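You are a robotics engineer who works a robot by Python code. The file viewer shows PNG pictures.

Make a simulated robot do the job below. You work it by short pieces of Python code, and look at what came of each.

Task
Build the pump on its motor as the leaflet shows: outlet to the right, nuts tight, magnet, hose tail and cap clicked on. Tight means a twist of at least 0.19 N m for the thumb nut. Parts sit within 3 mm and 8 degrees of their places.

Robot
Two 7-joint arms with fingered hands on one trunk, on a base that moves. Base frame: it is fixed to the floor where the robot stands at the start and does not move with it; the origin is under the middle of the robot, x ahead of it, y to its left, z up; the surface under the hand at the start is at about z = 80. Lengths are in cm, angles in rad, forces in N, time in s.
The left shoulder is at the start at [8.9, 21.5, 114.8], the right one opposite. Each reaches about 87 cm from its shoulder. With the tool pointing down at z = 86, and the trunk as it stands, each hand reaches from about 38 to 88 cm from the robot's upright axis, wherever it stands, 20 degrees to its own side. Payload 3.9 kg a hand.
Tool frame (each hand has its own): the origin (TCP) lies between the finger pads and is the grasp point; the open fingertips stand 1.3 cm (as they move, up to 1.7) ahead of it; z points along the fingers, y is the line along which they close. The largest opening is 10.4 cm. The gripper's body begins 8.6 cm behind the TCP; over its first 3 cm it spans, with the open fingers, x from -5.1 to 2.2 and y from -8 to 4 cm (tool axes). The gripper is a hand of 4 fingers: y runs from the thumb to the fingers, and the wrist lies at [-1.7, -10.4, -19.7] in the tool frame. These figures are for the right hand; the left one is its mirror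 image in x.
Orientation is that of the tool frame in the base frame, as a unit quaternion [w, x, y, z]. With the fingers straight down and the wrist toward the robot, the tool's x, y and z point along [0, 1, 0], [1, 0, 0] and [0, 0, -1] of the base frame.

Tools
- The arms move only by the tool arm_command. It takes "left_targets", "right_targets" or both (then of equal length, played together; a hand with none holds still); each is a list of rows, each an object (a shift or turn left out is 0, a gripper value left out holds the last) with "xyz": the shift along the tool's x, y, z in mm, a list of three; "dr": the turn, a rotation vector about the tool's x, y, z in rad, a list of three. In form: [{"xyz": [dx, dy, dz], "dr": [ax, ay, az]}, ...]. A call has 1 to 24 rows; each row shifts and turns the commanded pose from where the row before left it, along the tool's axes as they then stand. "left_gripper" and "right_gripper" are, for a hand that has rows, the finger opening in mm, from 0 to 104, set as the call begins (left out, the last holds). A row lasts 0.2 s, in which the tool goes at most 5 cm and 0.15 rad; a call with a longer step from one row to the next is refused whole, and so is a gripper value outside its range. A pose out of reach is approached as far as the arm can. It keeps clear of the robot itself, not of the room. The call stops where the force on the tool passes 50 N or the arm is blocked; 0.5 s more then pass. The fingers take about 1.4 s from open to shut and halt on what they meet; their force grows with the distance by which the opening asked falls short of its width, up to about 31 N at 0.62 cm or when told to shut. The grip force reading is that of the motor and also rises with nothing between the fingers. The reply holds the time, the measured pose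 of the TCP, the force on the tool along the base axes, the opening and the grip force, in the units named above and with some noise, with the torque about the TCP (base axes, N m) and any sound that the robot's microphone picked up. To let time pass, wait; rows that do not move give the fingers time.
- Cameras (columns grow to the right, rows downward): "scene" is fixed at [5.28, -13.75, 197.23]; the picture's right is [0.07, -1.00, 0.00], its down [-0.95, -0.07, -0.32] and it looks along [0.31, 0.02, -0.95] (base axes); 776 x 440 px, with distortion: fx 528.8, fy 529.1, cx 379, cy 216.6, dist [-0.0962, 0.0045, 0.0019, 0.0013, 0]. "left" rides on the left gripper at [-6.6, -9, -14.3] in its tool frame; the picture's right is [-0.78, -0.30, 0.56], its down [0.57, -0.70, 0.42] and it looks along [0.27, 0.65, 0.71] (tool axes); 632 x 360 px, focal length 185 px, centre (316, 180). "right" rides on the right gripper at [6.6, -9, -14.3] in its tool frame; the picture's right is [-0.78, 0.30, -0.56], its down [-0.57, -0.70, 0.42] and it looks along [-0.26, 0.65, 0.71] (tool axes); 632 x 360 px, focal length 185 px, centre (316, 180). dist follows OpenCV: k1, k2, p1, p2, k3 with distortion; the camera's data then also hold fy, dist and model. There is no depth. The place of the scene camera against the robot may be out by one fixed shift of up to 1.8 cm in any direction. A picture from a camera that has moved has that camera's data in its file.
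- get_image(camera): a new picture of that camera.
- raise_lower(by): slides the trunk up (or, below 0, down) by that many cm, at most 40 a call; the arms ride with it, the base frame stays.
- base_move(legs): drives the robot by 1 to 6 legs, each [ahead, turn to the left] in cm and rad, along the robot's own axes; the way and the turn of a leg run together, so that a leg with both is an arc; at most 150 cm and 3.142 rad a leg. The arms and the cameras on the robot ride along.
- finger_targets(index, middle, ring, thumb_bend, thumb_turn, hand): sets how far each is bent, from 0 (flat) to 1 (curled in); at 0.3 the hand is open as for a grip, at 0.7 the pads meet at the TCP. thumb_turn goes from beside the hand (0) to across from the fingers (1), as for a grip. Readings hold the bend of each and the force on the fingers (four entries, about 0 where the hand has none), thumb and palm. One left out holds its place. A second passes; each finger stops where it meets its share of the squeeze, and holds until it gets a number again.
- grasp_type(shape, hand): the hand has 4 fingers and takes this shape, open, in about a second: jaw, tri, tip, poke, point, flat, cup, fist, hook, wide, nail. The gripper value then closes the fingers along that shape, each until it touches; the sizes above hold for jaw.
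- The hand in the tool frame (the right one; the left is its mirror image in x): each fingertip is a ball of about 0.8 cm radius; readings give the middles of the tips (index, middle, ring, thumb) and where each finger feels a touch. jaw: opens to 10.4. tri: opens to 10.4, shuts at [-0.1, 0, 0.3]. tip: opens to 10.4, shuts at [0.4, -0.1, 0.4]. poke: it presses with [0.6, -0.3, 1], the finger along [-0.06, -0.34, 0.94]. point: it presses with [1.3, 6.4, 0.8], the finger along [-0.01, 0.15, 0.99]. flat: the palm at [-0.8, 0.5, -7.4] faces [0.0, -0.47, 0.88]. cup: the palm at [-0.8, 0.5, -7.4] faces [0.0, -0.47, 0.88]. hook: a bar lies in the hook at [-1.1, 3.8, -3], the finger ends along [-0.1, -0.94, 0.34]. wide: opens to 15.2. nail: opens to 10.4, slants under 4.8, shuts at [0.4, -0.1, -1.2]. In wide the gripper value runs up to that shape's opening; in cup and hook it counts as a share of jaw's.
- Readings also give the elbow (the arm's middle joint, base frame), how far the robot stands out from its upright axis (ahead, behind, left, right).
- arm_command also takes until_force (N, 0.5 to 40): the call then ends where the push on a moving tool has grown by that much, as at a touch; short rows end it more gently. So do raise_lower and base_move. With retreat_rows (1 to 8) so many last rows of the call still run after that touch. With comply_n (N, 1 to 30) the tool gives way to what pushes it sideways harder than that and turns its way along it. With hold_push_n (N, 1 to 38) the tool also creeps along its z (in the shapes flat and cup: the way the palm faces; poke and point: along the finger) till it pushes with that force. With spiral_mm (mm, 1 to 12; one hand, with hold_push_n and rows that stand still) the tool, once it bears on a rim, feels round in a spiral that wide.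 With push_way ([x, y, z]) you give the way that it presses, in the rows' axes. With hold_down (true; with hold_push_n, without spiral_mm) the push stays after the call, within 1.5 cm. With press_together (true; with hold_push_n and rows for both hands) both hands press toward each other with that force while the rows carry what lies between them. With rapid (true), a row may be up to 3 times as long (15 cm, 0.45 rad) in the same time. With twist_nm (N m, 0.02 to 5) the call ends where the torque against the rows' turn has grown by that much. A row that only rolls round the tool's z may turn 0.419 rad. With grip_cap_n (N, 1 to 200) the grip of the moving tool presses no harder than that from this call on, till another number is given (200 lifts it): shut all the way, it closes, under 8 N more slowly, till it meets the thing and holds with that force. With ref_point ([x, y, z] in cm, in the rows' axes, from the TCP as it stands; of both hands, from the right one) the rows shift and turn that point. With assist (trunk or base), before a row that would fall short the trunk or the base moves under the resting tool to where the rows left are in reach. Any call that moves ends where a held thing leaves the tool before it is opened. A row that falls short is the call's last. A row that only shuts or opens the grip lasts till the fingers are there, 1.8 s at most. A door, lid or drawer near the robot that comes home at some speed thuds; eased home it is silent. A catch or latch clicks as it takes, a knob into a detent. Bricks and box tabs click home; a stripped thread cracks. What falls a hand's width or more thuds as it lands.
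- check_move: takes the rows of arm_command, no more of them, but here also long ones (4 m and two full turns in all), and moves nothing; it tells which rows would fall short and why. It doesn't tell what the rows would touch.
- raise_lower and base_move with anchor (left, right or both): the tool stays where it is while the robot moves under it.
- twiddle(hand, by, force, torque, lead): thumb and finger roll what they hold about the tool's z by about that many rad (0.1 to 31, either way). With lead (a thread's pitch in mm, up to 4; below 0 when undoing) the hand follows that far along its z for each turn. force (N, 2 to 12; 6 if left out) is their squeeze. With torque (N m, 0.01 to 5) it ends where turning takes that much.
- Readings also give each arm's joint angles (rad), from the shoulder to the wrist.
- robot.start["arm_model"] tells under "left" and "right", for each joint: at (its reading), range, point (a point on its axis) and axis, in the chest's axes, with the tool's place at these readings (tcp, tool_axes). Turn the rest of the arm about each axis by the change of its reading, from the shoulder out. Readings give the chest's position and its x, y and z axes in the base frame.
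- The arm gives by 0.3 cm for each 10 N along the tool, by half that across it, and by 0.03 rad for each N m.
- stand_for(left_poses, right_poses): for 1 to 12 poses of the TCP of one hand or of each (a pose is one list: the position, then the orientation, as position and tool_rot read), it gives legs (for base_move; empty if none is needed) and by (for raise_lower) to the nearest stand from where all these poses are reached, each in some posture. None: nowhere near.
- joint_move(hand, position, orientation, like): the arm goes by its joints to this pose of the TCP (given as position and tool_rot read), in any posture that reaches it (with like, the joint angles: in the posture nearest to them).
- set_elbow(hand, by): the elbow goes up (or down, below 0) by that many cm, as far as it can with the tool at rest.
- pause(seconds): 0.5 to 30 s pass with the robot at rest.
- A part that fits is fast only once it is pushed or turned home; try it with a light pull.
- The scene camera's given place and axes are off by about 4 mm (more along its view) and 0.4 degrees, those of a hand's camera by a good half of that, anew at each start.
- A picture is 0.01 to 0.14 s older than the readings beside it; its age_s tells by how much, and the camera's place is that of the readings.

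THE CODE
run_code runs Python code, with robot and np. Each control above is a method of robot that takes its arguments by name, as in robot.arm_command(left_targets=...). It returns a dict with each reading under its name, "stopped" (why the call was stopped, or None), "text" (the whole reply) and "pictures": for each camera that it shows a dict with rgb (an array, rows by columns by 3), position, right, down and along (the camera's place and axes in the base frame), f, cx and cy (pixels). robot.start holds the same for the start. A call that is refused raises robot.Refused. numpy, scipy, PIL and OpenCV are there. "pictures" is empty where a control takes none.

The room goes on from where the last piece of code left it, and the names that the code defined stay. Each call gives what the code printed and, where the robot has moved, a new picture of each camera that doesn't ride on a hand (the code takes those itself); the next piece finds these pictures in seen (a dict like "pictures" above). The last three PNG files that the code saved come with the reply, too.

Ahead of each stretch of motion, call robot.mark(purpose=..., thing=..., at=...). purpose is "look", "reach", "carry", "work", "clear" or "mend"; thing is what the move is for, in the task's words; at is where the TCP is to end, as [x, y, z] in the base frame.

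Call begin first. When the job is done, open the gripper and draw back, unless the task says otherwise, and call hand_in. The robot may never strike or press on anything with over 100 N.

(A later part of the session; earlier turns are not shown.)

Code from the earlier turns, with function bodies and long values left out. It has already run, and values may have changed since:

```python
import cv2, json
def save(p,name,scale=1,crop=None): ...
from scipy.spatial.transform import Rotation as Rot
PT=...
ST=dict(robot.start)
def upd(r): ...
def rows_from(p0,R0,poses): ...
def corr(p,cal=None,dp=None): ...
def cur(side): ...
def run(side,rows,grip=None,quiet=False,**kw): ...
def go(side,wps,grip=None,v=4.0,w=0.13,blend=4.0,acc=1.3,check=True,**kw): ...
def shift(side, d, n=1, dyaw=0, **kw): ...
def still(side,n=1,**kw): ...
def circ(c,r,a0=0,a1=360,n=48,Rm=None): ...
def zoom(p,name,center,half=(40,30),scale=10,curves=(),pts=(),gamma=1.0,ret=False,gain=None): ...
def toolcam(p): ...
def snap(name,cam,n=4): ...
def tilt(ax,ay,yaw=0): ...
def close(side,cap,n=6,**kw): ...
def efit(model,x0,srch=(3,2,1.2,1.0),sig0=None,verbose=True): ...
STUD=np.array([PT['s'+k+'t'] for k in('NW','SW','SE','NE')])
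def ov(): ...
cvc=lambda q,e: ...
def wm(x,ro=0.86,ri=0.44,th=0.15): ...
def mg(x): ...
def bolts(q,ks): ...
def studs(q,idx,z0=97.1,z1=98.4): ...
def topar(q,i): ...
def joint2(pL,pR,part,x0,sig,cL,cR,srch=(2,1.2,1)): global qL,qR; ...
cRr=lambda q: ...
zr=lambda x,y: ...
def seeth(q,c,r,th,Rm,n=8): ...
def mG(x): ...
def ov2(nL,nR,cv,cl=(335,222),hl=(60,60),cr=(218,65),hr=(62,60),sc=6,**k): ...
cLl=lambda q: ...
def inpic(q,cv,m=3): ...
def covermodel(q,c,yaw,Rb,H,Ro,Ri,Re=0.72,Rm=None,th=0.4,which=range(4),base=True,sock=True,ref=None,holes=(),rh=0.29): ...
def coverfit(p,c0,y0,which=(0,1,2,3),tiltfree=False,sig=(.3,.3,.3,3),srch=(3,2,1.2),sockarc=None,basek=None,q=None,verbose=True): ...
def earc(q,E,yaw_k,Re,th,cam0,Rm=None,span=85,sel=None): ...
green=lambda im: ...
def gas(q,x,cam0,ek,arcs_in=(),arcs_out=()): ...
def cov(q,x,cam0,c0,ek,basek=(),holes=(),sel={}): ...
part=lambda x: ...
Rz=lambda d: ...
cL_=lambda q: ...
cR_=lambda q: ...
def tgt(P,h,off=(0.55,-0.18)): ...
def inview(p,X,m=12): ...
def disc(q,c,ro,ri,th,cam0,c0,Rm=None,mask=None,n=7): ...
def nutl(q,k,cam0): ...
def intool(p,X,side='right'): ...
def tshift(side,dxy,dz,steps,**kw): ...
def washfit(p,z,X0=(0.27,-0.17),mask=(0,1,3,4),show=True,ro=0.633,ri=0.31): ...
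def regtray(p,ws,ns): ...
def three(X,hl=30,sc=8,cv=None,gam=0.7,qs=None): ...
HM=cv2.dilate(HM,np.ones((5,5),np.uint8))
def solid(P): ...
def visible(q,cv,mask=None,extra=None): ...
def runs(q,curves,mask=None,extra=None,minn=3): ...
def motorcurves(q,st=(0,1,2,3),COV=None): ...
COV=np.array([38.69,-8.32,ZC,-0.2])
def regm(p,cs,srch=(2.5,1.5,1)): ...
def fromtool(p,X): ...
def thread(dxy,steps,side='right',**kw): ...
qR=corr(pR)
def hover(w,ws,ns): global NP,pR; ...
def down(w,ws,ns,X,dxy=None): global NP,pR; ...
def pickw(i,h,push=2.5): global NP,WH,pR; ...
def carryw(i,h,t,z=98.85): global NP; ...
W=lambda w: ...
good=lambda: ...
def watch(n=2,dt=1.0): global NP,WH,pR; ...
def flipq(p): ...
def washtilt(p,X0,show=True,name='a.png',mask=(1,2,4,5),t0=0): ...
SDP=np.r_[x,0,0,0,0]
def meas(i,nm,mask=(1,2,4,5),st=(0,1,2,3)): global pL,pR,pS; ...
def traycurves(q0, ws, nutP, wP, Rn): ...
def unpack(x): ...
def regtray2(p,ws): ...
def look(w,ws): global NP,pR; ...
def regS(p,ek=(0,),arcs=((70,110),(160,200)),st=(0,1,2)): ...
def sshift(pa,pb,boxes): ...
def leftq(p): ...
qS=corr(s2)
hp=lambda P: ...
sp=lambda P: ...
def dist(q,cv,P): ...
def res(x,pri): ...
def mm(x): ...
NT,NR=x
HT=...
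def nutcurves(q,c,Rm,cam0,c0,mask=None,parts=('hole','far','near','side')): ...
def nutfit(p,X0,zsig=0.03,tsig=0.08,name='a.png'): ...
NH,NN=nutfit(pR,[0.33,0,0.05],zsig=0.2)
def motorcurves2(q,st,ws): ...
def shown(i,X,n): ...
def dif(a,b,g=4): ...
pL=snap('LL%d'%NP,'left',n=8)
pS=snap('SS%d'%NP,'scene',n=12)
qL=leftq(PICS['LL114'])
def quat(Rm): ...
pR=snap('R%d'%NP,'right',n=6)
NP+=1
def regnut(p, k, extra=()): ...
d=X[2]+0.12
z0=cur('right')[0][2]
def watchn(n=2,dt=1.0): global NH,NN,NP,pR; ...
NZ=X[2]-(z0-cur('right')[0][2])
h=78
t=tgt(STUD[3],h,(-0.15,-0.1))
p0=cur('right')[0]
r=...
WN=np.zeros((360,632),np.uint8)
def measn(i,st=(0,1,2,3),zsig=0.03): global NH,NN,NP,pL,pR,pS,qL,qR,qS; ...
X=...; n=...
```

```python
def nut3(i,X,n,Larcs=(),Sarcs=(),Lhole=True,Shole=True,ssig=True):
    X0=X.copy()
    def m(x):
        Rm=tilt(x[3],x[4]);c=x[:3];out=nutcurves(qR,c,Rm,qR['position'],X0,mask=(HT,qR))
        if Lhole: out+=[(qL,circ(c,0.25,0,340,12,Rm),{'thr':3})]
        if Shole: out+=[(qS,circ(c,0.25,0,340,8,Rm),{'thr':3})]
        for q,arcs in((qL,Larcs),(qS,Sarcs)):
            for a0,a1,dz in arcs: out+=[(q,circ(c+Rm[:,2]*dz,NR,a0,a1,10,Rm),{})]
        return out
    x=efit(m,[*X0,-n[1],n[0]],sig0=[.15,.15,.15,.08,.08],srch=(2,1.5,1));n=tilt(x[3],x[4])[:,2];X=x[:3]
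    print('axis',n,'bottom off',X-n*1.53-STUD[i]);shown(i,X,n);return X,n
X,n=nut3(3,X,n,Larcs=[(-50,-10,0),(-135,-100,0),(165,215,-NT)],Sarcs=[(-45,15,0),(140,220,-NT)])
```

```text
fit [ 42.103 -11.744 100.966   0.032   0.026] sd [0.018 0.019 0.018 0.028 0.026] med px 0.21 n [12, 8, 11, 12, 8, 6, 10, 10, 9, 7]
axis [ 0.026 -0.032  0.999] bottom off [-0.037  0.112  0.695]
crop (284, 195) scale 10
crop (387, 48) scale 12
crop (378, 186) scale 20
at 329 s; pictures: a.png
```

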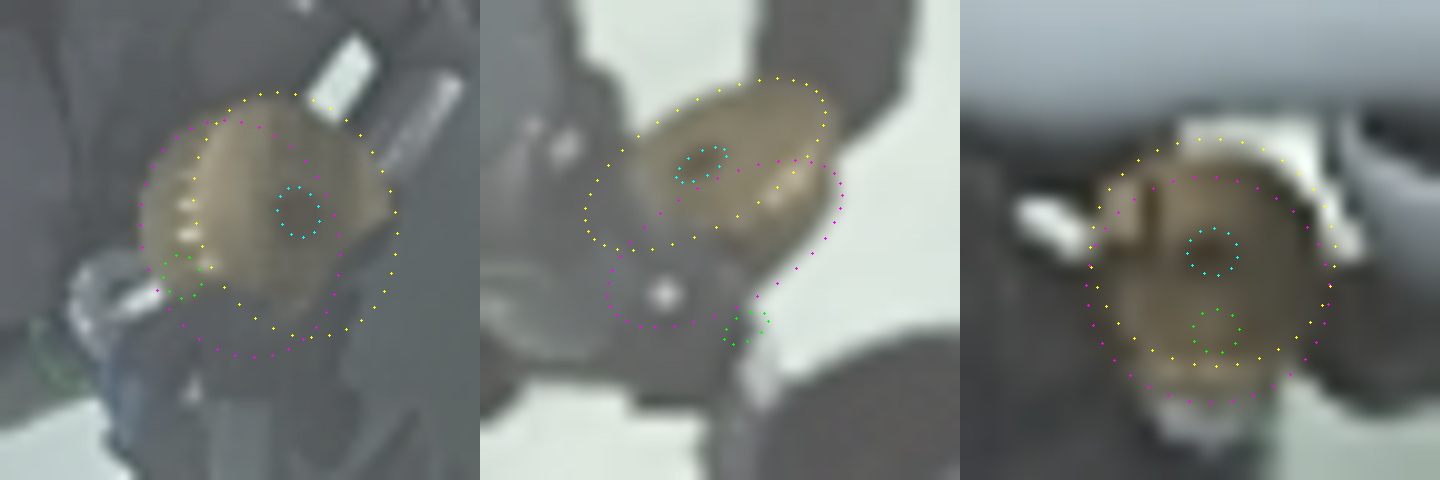

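```python
def setnut(i,X,n,gain=0.7,depth=0.9,f=3,bias=(0,0)):
    n=np.array([n[0]*gain,n[1]*gain,1]);n/=np.linalg.norm(n);D=Rot.align_vectors([[0,0,1]],[n])[0].as_matrix()
    p0,R0=cur('right');c2=np.array([STUD[i][0]+bias[0],STUD[i][1]+bias[1],STUD[i][2]+1.53+0.3]);p1=c2+D@(p0-X)
    zs=[0,0.15,0.3,0.45]+list(np.arange(0.65,depth+0.31,0.2))
    ps=[((p0+p1)/2,D@R0)]+[(p1-[0,0,s],D@R0) for s in zs]
    r=run('right',rows_from(p0,R0,ps),until_force=f);print('nut bottom below stud top',p1[2]-cur('right')[0][2]-0.3);return r
r=setnut(3,X,n,bias=(0.02,0))
X,n=measn(3,zsig=0.06);X,n=nut3(3,X,n,Larcs=[(-50,-10,0),(-135,-100,0),(165,200,-NT)],Sarcs=[(-45,15,0),(140,220,-NT)])
```

```text
[right] t=331.3 p=[ 41.94 -11.73  99.35] h=78.1 zax=[ 0.019 -0.02 ] F=[-0.3, 0.4, -1.4] M=[0.04, 0.0, 0.02] w=1.59 gf=7.4 ff=[2.3, 3.2, 0.1, 0.0, 5.0, 0.0]
   touch [[0.51, 0.97, 0.35], [-0.73, 0.9, 0.39], None, [-0.05, -1.33, 0.33]]
   >> right joints allow a turn about the tool's z of: [1.92, -2.967]
nut bottom below stud top 0.7352388167582802
dp [ 0.09  0.02 -0.02] tool [-0.218  0.001 -0.125] axis [-0.006  0.007  1.   ] bottom off [ 0.03   0.033 -0.82 ]
left shift [-0.03 -0.11]
fit [ 42.13  -11.765  99.463   0.075  -0.005] sd [0.018 0.016 0.019 0.028 0.025] med px 0.2 n [15, 7, 11, 12, 8, 7, 10, 8, 9, 8]
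axis [-0.005 -0.075  0.997] bottom off [ 0.037  0.157 -0.806]
crop (284, 195) scale 10
crop (389, 57) scale 12
crop (378, 189) scale 20
at 331 s; pictures: scene, a.png
```

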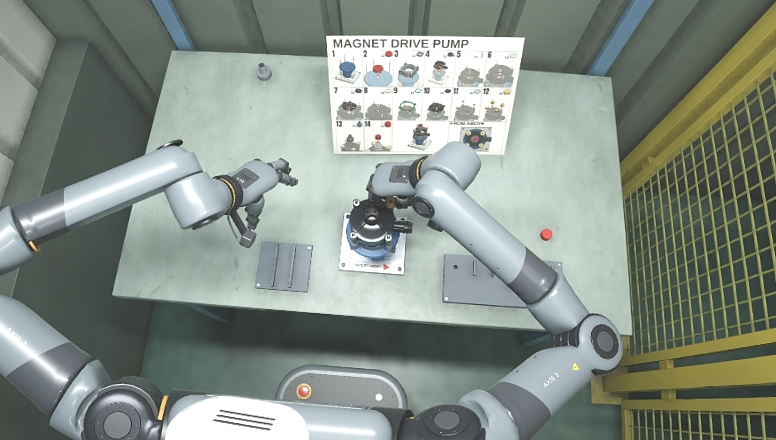

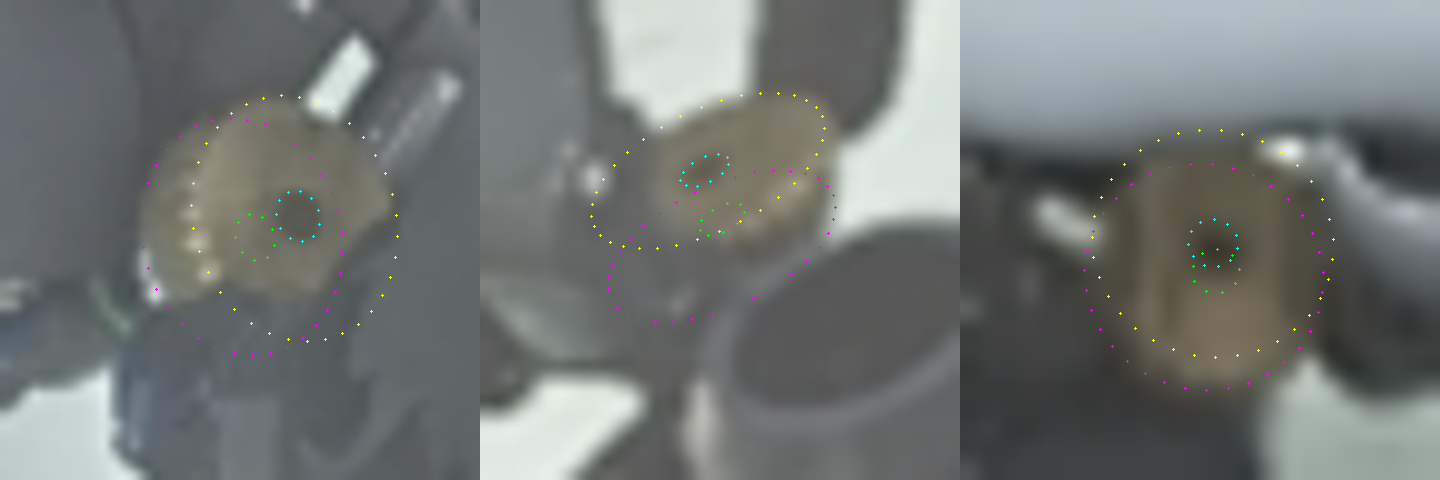

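```python
r=thread((0,0),[0.15,0.3,0.45,0.6,0.75],until_force=3)
X,n=measn(3,zsig=0.06);shown(3,X,n)
```

```text
[right] t=332.6 p=[ 42.04 -11.76  99.17] h=78.1 zax=[ 0.021 -0.021] F=[-0.3, -0.2, 0.0] M=[0.03, 0.02, 0.04] w=1.83 gf=6.9 ff=[2.7, 3.7, 0.0, 0.1, 6.0, 0.0]
   touch [[0.49, 1.04, 0.45], [-0.69, 0.91, 0.44], None, [-0.08, -1.26, 0.18]]
   >> right joints allow a turn about the tool's z of: [1.92, -2.967] | stopped in row 4 (right hand): the force on the tool changed by as much as was asked; the commanded pose now lies on the row's line, as far along as the tool got
down 0.1812903091532121
dp [-0.   -0.04  0.03] tool [-0.241  0.048 -0.125] axis [0.009 0.01  1.   ] bottom off [ 0.068  0.082 -0.928]
left shift [-0.07 -0.1 ]
crop (284, 194) scale 10
crop (388, 58) scale 12
crop (378, 189) scale 20
at 333 s; pictures: scene, a.png
```

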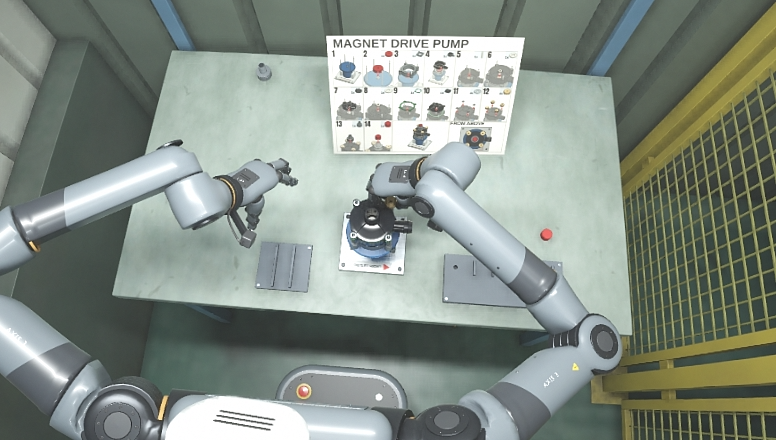

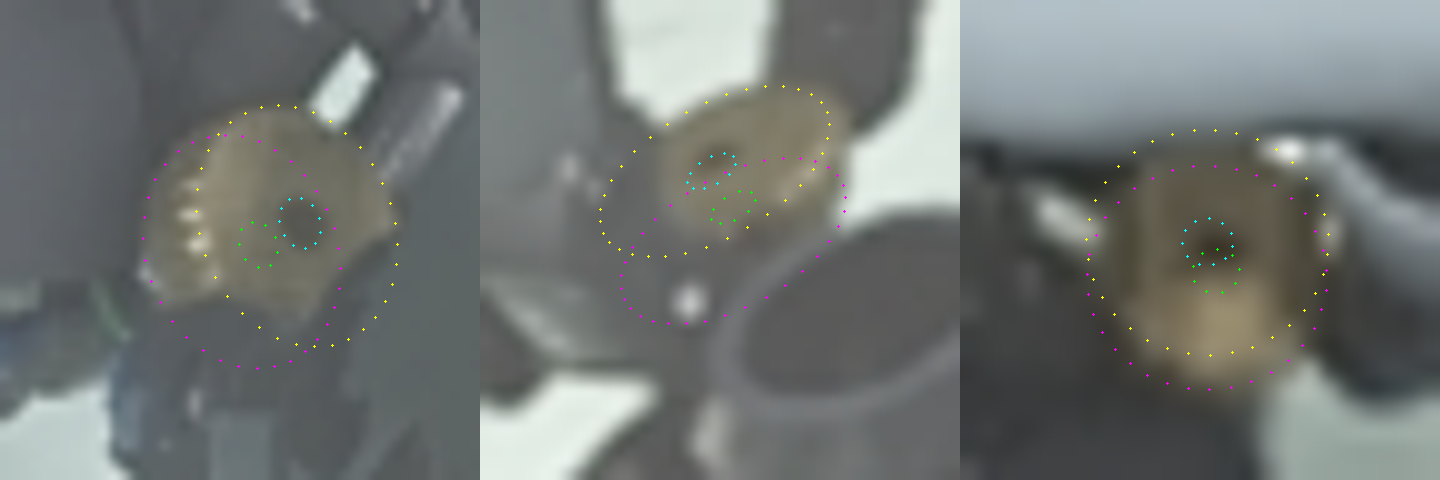

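```python
def turn(c_tool,ang,n,level=False,**kw):
    # turn clockwise (seen from above) by ang deg about the vertical through a tool point
    p0,R0=cur('right');c=p0+R0@np.array(c_tool);ps=[]
    for k in range(1,n+1):
        D=Rz(-ang*k/n);ps.append((c+D@(p0-c),D@R0))
    return run('right',rows_from(p0,R0,ps),**kw)
robot.mark(purpose='work',thing='thumb nut',at=[42.0,-11.8,99.1])
z0=cur('right')[0][2]
r=turn([-0.13,-0.05,0.3],66,9,hold_push_n=2.5);print(z0-cur('right')[0][2])
pR=snap('R%d'%NP,'right',n=6);pL=snap('LL%d'%NP,'left',n=8);NP+=1;qL=leftq(pL)
zoom(qL,'a.png',STUD[3],half=(22,20),scale=18,gamma=0.6,curves=[circ([*STUD[3][:2],99.42],NR,n=36),circ([*STUD[3][:2],99.42],0.25,n=12)])
```

```text
[right] t=334.8 p=[ 42.17 -11.71  99.15] h=12.0 zax=[-0.009 -0.028] F=[-1.8, -1.4, 2.6] M=[0.04, 0.01, -0.01] w=1.6 gf=8.0 ff=[2.9, 4.6, 0.1, 0.0, 8.8, 0.0]
   touch [[0.48, 0.88, 0.43], [-0.83, 0.84, 0.47], None, [-0.01, -1.31, 0.27]]
   >> right joints allow a turn about the tool's z of: [1.745, -4.014]
0.01771645003181277
left shift [-0.2  -0.07]
a.png crop (386, 55) scale 18
at 335 s; pictures: scene, a.png
```

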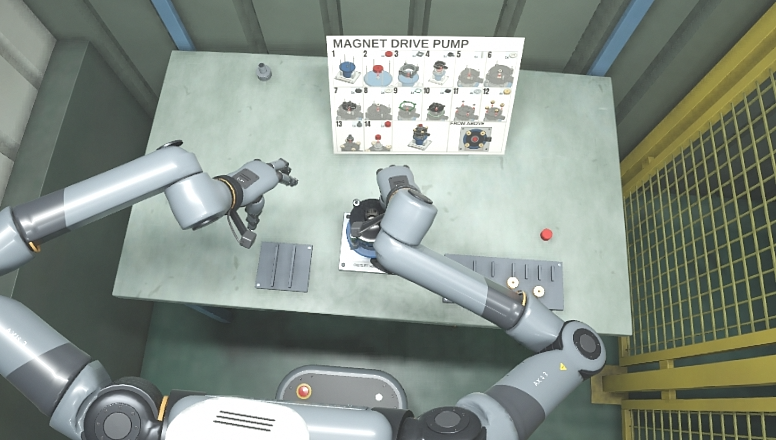

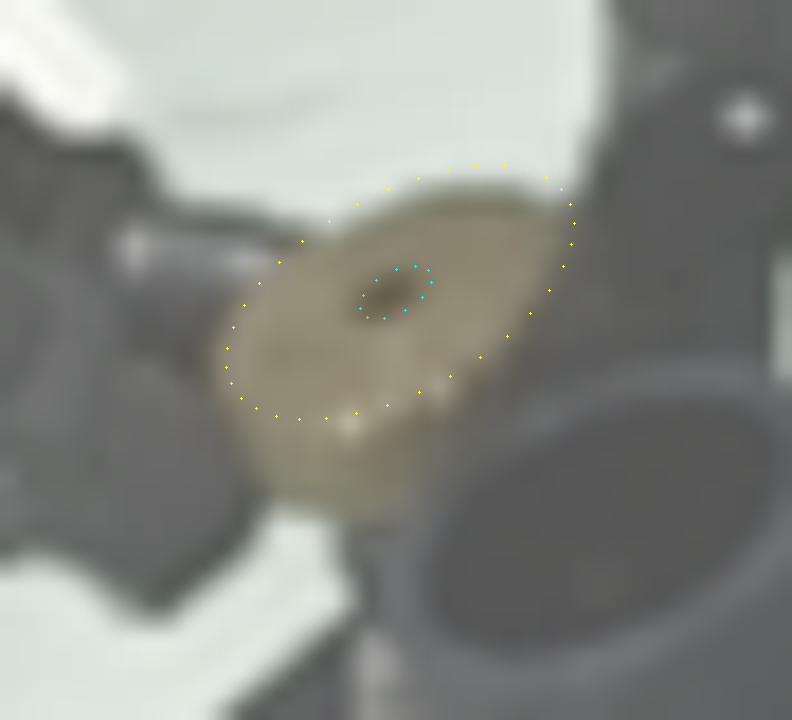

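```python
robot.mark(purpose='clear',thing='thumb nut',at=[42.2,-11.7,103.5])
r=still('right',1,grip=32)
h=88;t=tgt(PT['nut3'],h,(-0.15,0.0));p0=cur('right')[0]
robot.mark(purpose='reach',thing='thumb nut',at=[*t,82.9])
r=go('right',[(p0[0],p0[1],103.5,12),(38,-27,101,50),(*t,90,h),(*t,85.0,h)],blend=4.5)
pR=snap('R%d'%NP,'right',n=6);NP+=1
X=regnut(pR,'nut3',[('screwBL',0.33),('nut4',0.25)]);print(X)
```

```text
[right] t=336.3 p=[ 42.19 -11.61  99.05] h=12.3 zax=[-0.012 -0.032] F=[-0.49, -0.82, 0.73] M=[0.01, -0.02, -0.02] w=3.21 gf=0.1 ff=[0.0, 0.0, 0.0, 0.1, 0.0, 0.0]
   >> right joints allow a turn about the tool's z of: [1.745, -4.014]
[right] t=339.9 p=[ 30.73 -39.97  85.1 ] h=87.7 zax=[0.004 0.001] F=[-0.3, -0.3, 0.3] M=[-0.01, 0.0, 0.0] w=3.21 gf=0.1 ff=[0.1, 0.0, 0.0, 0.0, 0.1, 0.1]
   >> right joints allow a turn about the tool's z of: [3.665, -2.269]
a.png crop (240, 177) scale 10
[-0.414  0.065  2.017]
at 340 s; pictures: scene, a.png
```

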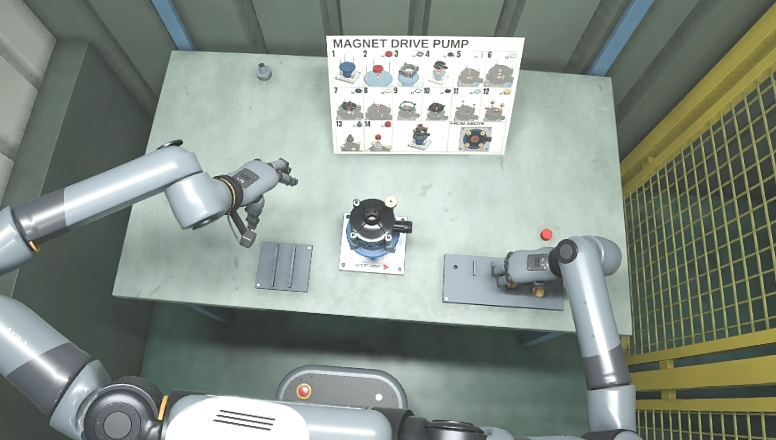

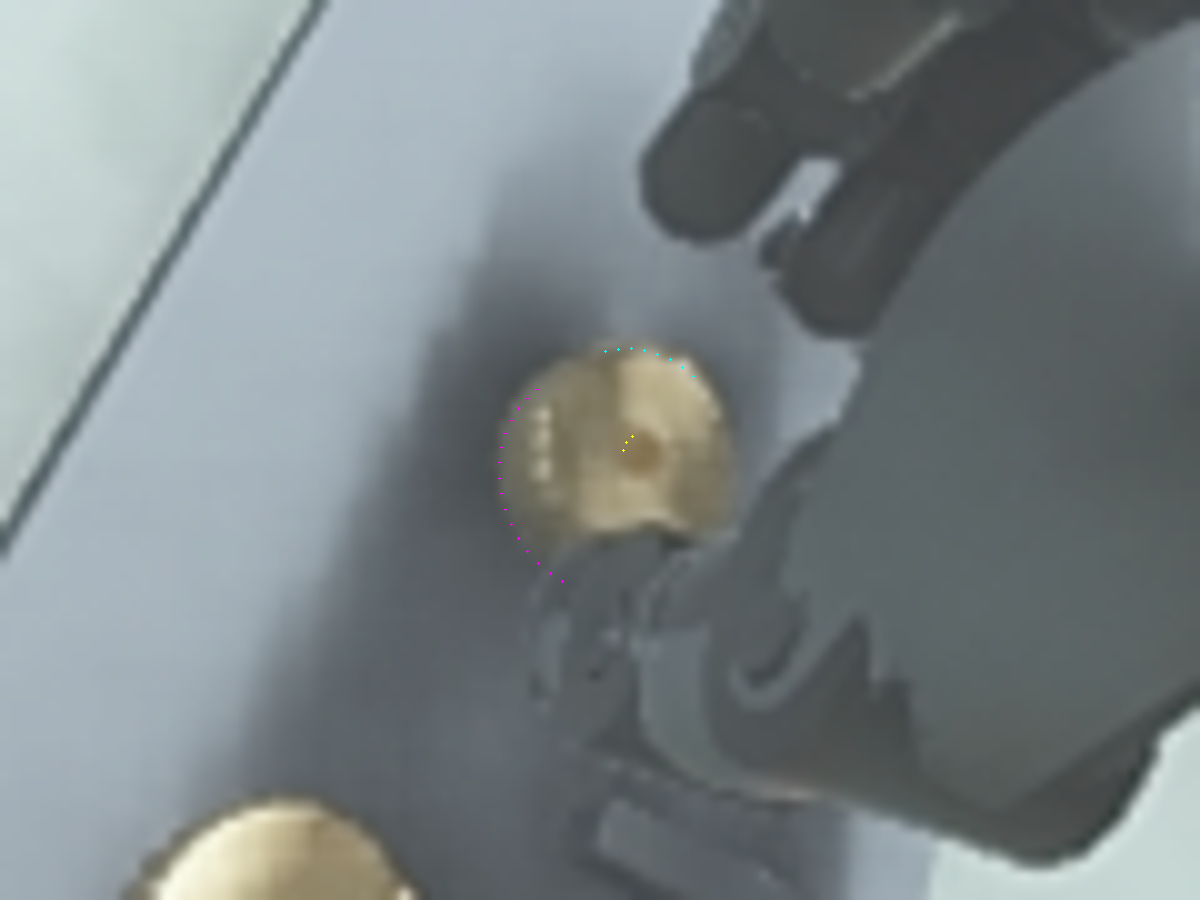

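```python
def picknut(X,i,h):
    global NZ
    d=X[2]+0.12;z0=cur('right')[0][2]
    r=tshift('right',(X[0]+0.2,X[1]-0.03),0,[d*0.25,d*0.55,d-0.55,d-0.25,d],until_force=2);NZ=X[2]-(z0-cur('right')[0][2]);print('NZ',NZ)
    NZ=0.5*NZ+0.5*(-0.12)
    r=close('right',8);t=tgt(STUD[i],h,(-0.17,-0.0))
    if min(np.array(ST['right_finger forces'])[[0,1,4]])>0.8:
        robot.mark(purpose='carry',thing='thumb nut',at=[*t,99.15])
        r=shift('right',[0,0,0.7],n=1);watchn(1,1.0)
        return min(np.array(ST['right_finger forces'])[[0,1,4]])>1.2 and abs(NN[0])<0.15 and abs(NN[1])<0.15,t
    return False,t
h=88;ok,t=picknut(X,1,h)
if ok:
    p0=cur('right')[0]
    r=go('right',[(p0[0]+0.3,p0[1],87,88),(39,-29,92,88),(39,-22,104,88),(*t,104,h),(*t,100.7,h)],v=2.5,w=0.09,acc=0.5,blend=5)
    if not r['stopped']:
        X,n=measn(1);shown(1,X,n)
```

```text
[right] t=341.3 p=[ 31.13 -40.    82.92] h=87.6 zax=[0.003 0.   ] F=[-0.4, -0.1, 0.4] M=[0.0, 0.02, 0.02] w=3.22 gf=0.0 ff=[0.0, 0.1, 0.1, 0.0, 0.5, 0.0]
   touch [None, None, None, [0.35, -2.8, 1.32]]
   >> right joints allow a turn about the tool's z of: [3.84, -2.269]
NZ -0.1679896298813155
[right] t=342.9 p=[ 31.11 -40.    82.94] h=87.5 zax=[0.003 0.   ] F=[-0.13, 0.02, 1.22] M=[0.01, 0.06, 0.0] w=1.58 gf=6.6 ff=[3.9, 2.6, 0.0, 0.1, 6.0, 0.0]
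   touch [[0.59, 1.16, 0.48], [-0.66, 0.88, 0.37], None, [-0.14, -1.35, 0.32]]
   >> right joints allow a turn about the tool's z of: [3.84, -2.269]
   tips [[0.74, 1.6, 0.42], [-1.1, 1.3, 0.39], [-3.01, -0.72, -6.02], [0.04, -1.89, 0.32]]
[right] t=343.6 p=[ 31.05 -39.92  83.55] h=87.6 zax=[0.002 0.002] F=[0.1, 0.2, -0.8] M=[0.0, -0.01, 0.02] w=1.53 gf=7.6 ff=[3.8, 3.1, 0.0, 0.0, 6.7, 0.0]
   touch [[0.53, 1.1, 0.38], [-0.71, 0.96, 0.45], None, [-0.1, -1.2, 0.25]]
   >> right joints allow a turn about the tool's z of: [3.84, -2.269]
343.6 [-0.044  0.119 -0.145] [ 0.004  0.008 -1.   ] [[0.53, 1.1, 0.38], [-0.71, 0.96, 0.45], None, [-0.1, -1.2, 0.25]] [3.8, 3.1, 0.0, 0.0, 6.7, 0.0] 1.53
crop (288, 192) scale 10
344.6 [-0.075  0.172 -0.144] [-0.006  0.025 -1.   ] [[0.53, 1.1, 0.4], [-0.74, 0.85, 0.4], None, [-0.08, -1.2, 0.29]] [4.2, 3.3, 0.1, 0.1, 7.4, 0.0] 1.68
crop (288, 192) scale 10
[right] t=350.2 p=[ 34.9   -4.82 100.71] h=88.1 zax=[-0.006  0.001] F=[0.3, 0.6, -0.4] M=[-0.04, 0.0, -0.03] w=1.68 gf=7.9 ff=[4.3, 3.5, 0.0, 0.1, 7.2, 0.0]
   touch [[0.5, 1.07, 0.43], [-0.67, 0.87, 0.41], None, [-0.06, -1.23, 0.27]]
   >> right joints allow a turn about the tool's z of: [1.745, -2.967]
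dp [ 0.04 -0.04 -0.01] tool [-0.113  0.151 -0.143] axis [0.029 0.003 1.   ] bottom off [-0.296  0.042  0.799]
left shift [-0.05 -0.08]
crop (284, 193) scale 10
crop (421, 93) scale 12
crop (340, 218) scale 20
at 350 s; pictures: scene, a.png
```

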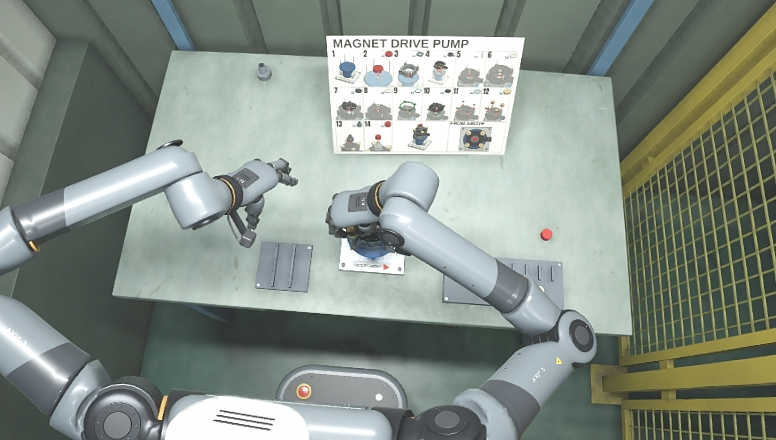

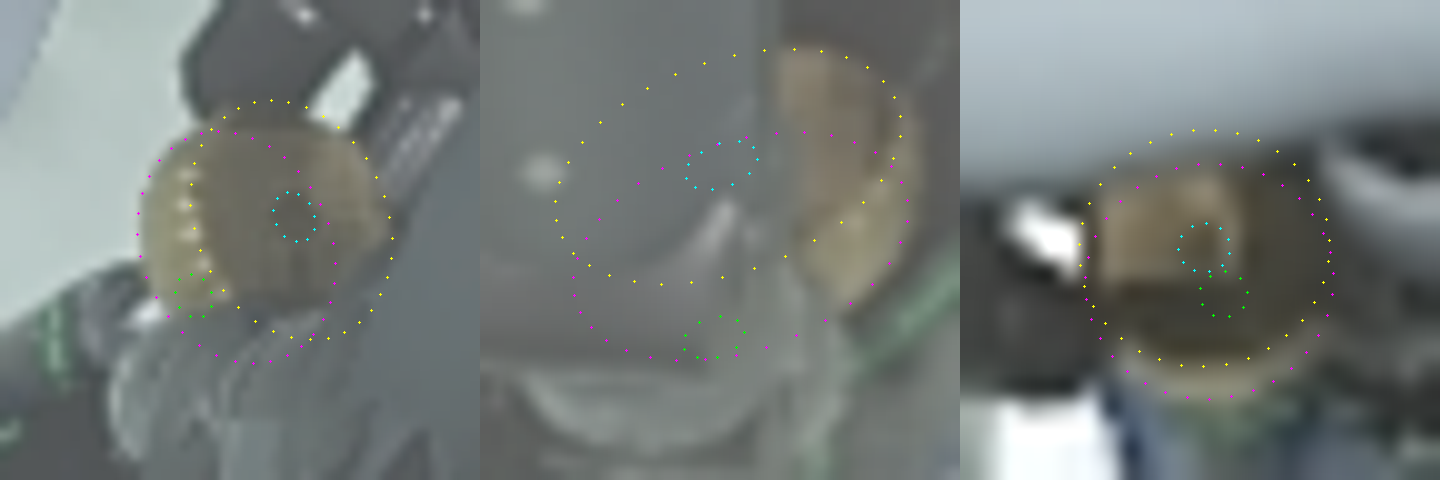

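```python
X,n=nut3(1,X,n,Larcs=[(-100,-75,0),(140,200,-NT)],Sarcs=[(130,230,-NT)],Lhole=False,Shole=True)
print(intool(pR,X))
```

```text
fit [ 34.986  -4.799 101.096   0.009   0.043] sd [0.02  0.021 0.021 0.029 0.03 ] med px 0.13 n [14, 7, 11, 7, 6, 9, 6]
axis [ 0.043 -0.009  0.999] bottom off [-0.332  0.052  0.814]
crop (284, 193) scale 10
crop (422, 93) scale 12
crop (340, 218) scale 20
[-0.099  0.143 -0.157]
at 350 s; pictures: a.png
```

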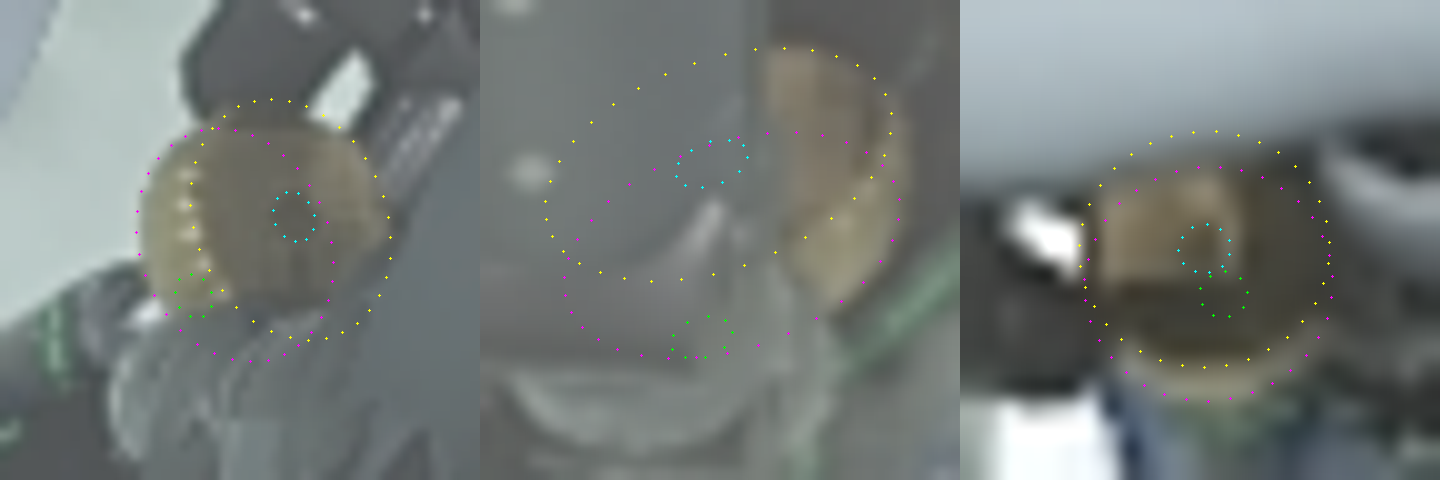

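```python
r=setnut(1,X,n,gain=0.6,depth=1.3,bias=(0.04,0.03))
X,n=measn(1,zsig=0.06);shown(1,X,n)
```

```text
[right] t=352.8 p=[35.15 -4.83 99.14] h=88.0 zax=[ 0.017 -0.007] F=[-0.3, -0.3, 0.0] M=[0.07, 0.03, 0.0] w=1.69 gf=8.8 ff=[4.8, 3.6, 0.0, 0.1, 7.2, 0.0]
   touch [[0.55, 1.15, 0.37], [-0.66, 0.79, 0.46], None, [-0.08, -1.19, 0.3]]
   >> right joints allow a turn about the tool's z of: [1.745, -2.967] | stopped in row 10 (right hand): the force on the tool changed by as much as was asked; the commanded pose now lies on the row's line, as far along as the tool got
nut bottom below stud top 0.7614730417880053
dp [-0.03 -0.02  0.05] tool [-0.102  0.129 -0.146] axis [-0.001 -0.017  1.   ] bottom off [-0.005  0.026 -0.859]
left shift [-0.18 -0.07]
crop (283, 193) scale 10
crop (420, 103) scale 12
crop (341, 219) scale 20
at 353 s; pictures: scene, a.png
```

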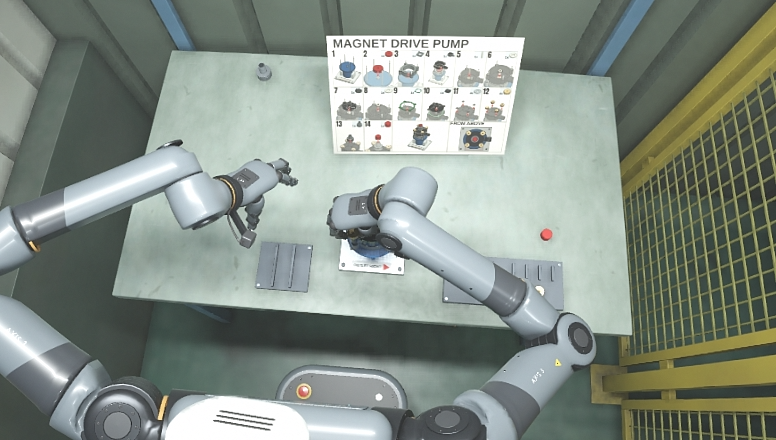

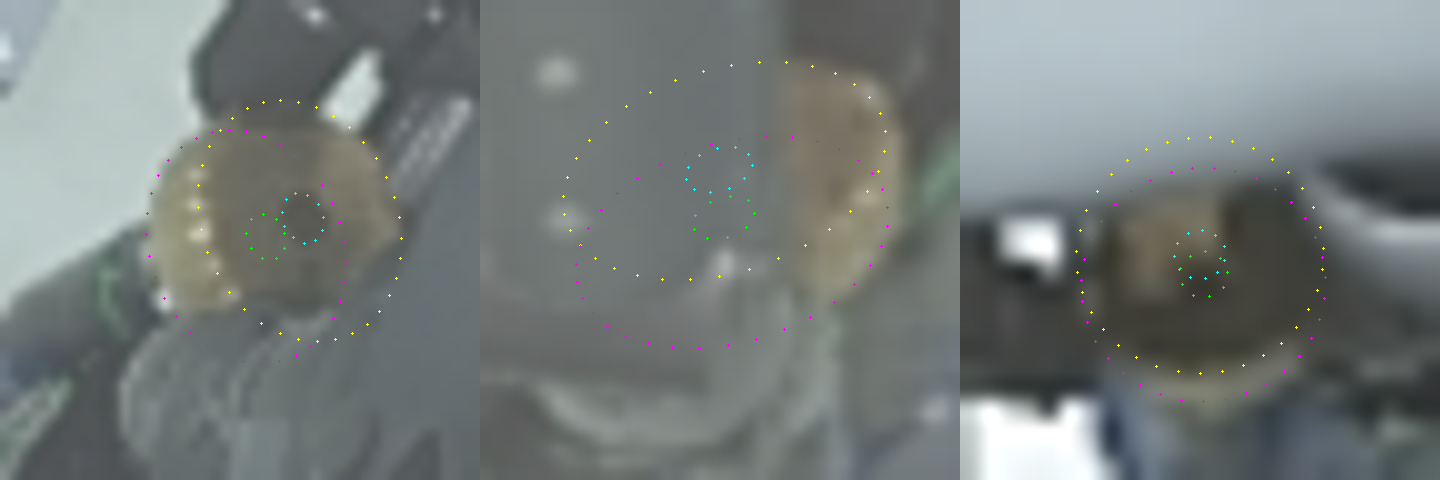

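```python
robot.mark(purpose='work',thing='thumb nut',at=[35.2,-4.8,99.1])
r=turn([-0.08,0.03,0.3],60,8,hold_push_n=2.5)
robot.mark(purpose='clear',thing='thumb nut',at=[35.2,-4.8,103.5])
r=still('right',1,grip=32)
h=90;t=tgt(PT['nut4'],h,(-0.1,0.0));p0=cur('right')[0]
robot.mark(purpose='reach',thing='thumb nut',at=[*t,82.9])
r=go('right',[(p0[0],p0[1],104,28),(33,-26,102,58),(*t,90,h),(*t,85.0,h)],blend=4.5)
pR=snap('R%d'%NP,'right',n=6);NP+=1
X=regnut(pR,'nut4',[('screwBL',0.33)]);print(X)
```

```text
[right] t=354.8 p=[35.28 -4.94 99.22] h=28.0 zax=[ 0.01  -0.018] F=[-3.6, -2.4, 1.8] M=[-0.03, 0.0, 0.06] w=1.66 gf=7.9 ff=[3.6, 2.9, 0.0, 0.0, 8.5, 0.0]
   touch [[0.47, 0.94, 0.45], [-0.81, 0.83, 0.28], None, [-0.14, -1.27, 0.28]]
   >> right joints allow a turn about the tool's z of: [0.698, -4.014]
[right] t=357.1 p=[35.24 -4.91 99.17] h=27.9 zax=[ 0.01  -0.019] F=[-0.35, -0.17, 0.47] M=[0.0, 0.03, 0.0] w=3.14 gf=0.0 ff=[0.0, 0.1, 0.1, 0.1, 0.0, 0.0]
   >> right joints allow a turn about the tool's z of: [0.698, -4.014]
[right] t=360.7 p=[ 29.62 -45.66  84.72] h=90.2 zax=[-0.003  0.001] F=[-0.4, -0.5, 0.2] M=[-0.03, -0.02, 0.02] w=3.14 gf=0.0 ff=[0.0, 0.0, 0.0, 0.0, 0.1, 0.1]
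   >> right joints allow a turn about the tool's z of: [5.76, -1.92]
a.png crop (240, 177) scale 10
[0.089 0.034 1.767]
at 361 s; pictures: scene, a.png
```

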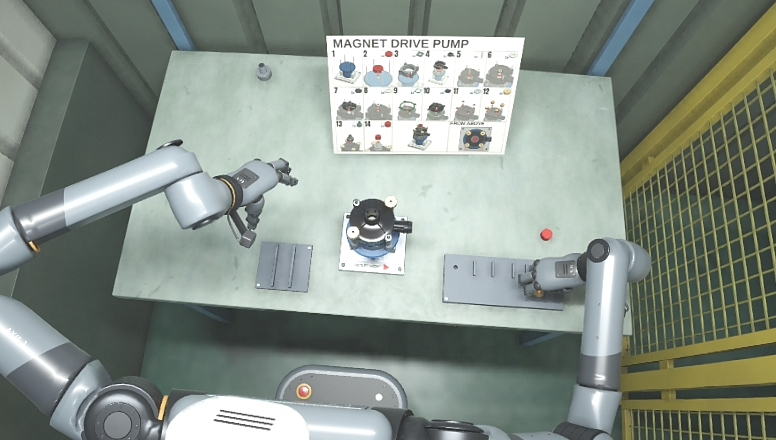

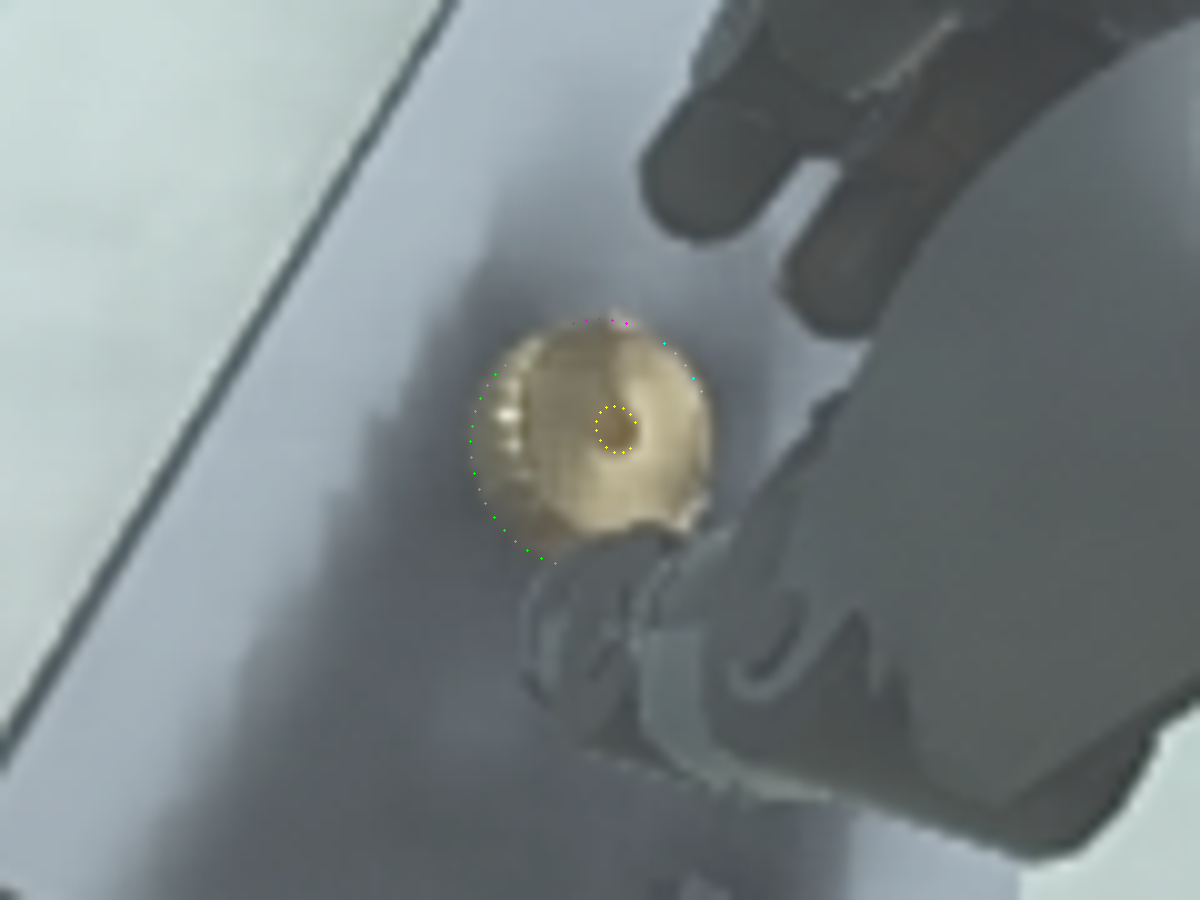

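```python
h=130;ok,t=picknut(X,0,h)
if ok:
    p0=cur('right')[0]
    r=go('right',[(p0[0]+0.3,p0[1],87,90),(41,-31,92,100),(42.5,-21,104,115),(*t,104,h),(*t,100.6,h)],v=2.5,w=0.09,acc=0.5,blend=5)
    if not r['stopped']:
        X,n=measn(0,st=(0,2));shown(0,X,n)
        q=qR;cs=runs(q,motorcurves(q,st=(0,2),COV=COV),HT|WN|HM);zoom(q,'b.png',(270,215),half=(110,75),scale=6,gamma=0.6,curves=[c_[0] for c_ in cs]+[circ([*STUD[j][:2],99.4],NR,n=30) for j in(1,3)])
```

```text
[right] t=362.2 p=[ 29.24 -45.66  82.85] h=90.2 zax=[-0.003  0.   ] F=[-0.3, -1.3, 1.1] M=[0.0, 0.05, -0.02] w=3.14 gf=0.0 ff=[0.0, 0.0, 0.1, 0.0, 0.7, 0.0]
   touch [None, None, None, [0.48, -2.94, 1.38]]
   >> right joints allow a turn about the tool's z of: [5.585, -1.92]
NZ -0.09668033976491586
[right] t=363.3 p=[ 29.22 -45.71  82.96] h=90.2 zax=[-0.002  0.   ] F=[0.17, -0.36, 1.05] M=[-0.07, 0.02, 0.0] w=1.79 gf=8.2 ff=[3.2, 2.5, 0.0, 0.1, 6.8, 0.0]
   touch [[0.48, 1.2, 0.4], [-0.75, 1.1, 0.37], None, [0.2, -1.4, 0.42]]
   >> right joints allow a turn about the tool's z of: [5.585, -1.92]
   tips [[0.81, 1.71, 0.41], [-1.15, 1.63, 0.4], [-2.99, -0.68, -5.6], [-0.02, -1.83, 0.35]]
[right] t=363.9 p=[ 29.26 -45.54  83.57] h=90.3 zax=[-0.003  0.001] F=[-0.5, -0.5, -1.0] M=[-0.03, -0.02, 0.0] w=1.79 gf=8.2 ff=[3.9, 3.7, 0.1, 0.0, 7.2, 0.0]
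   touch [[0.52, 1.19, 0.39], [-0.7, 1.08, 0.33], None, [0.05, -1.09, 0.33]]
   >> right joints allow a turn about the tool's z of: [5.76, -1.92]
363.9 [-0.267  0.298 -0.11 ] [-0.041  0.004 -0.999] [[0.52, 1.19, 0.39], [-0.7, 1.08, 0.33], None, [0.05, -1.09, 0.33]] [3.9, 3.7, 0.1, 0.0, 7.2, 0.0] 1.79
crop (288, 192) scale 10
364.9 [-0.274  0.295 -0.11 ] [-0.05   0.002 -0.999] [[0.49, 1.18, 0.4], [-0.79, 1.12, 0.45], None, [0.02, -1.11, 0.32]] [4.0, 3.7, 0.1, 0.0, 7.1, 0.0] 1.79
crop (288, 192) scale 10
[right] t=371.0 p=[ 42.    -4.93 100.52] h=129.7 zax=[-0.003  0.002] F=[-0.1, 0.2, -0.8] M=[0.01, 0.01, 0.0] w=1.63 gf=8.0 ff=[3.5, 4.0, 0.1, 0.1, 7.0, 0.0]
   touch [[0.4, 1.24, 0.38], [-0.9, 1.03, 0.44], None, [0.03, -1.06, 0.27]]
   >> right joints allow a turn about the tool's z of: [3.665, -2.094]
dp [-0.06 -0.02 -0.19] tool [-0.301  0.253 -0.108] axis [0.022 0.012 1.   ] bottom off [-0.052  0.08   0.435]
left shift [-0.04 -0.03]
crop (285, 193) scale 10
crop (362, 91) scale 12
crop (343, 184) scale 20
b.png crop (160, 140) scale 6
at 371 s; pictures: scene, a.png, b.png
```

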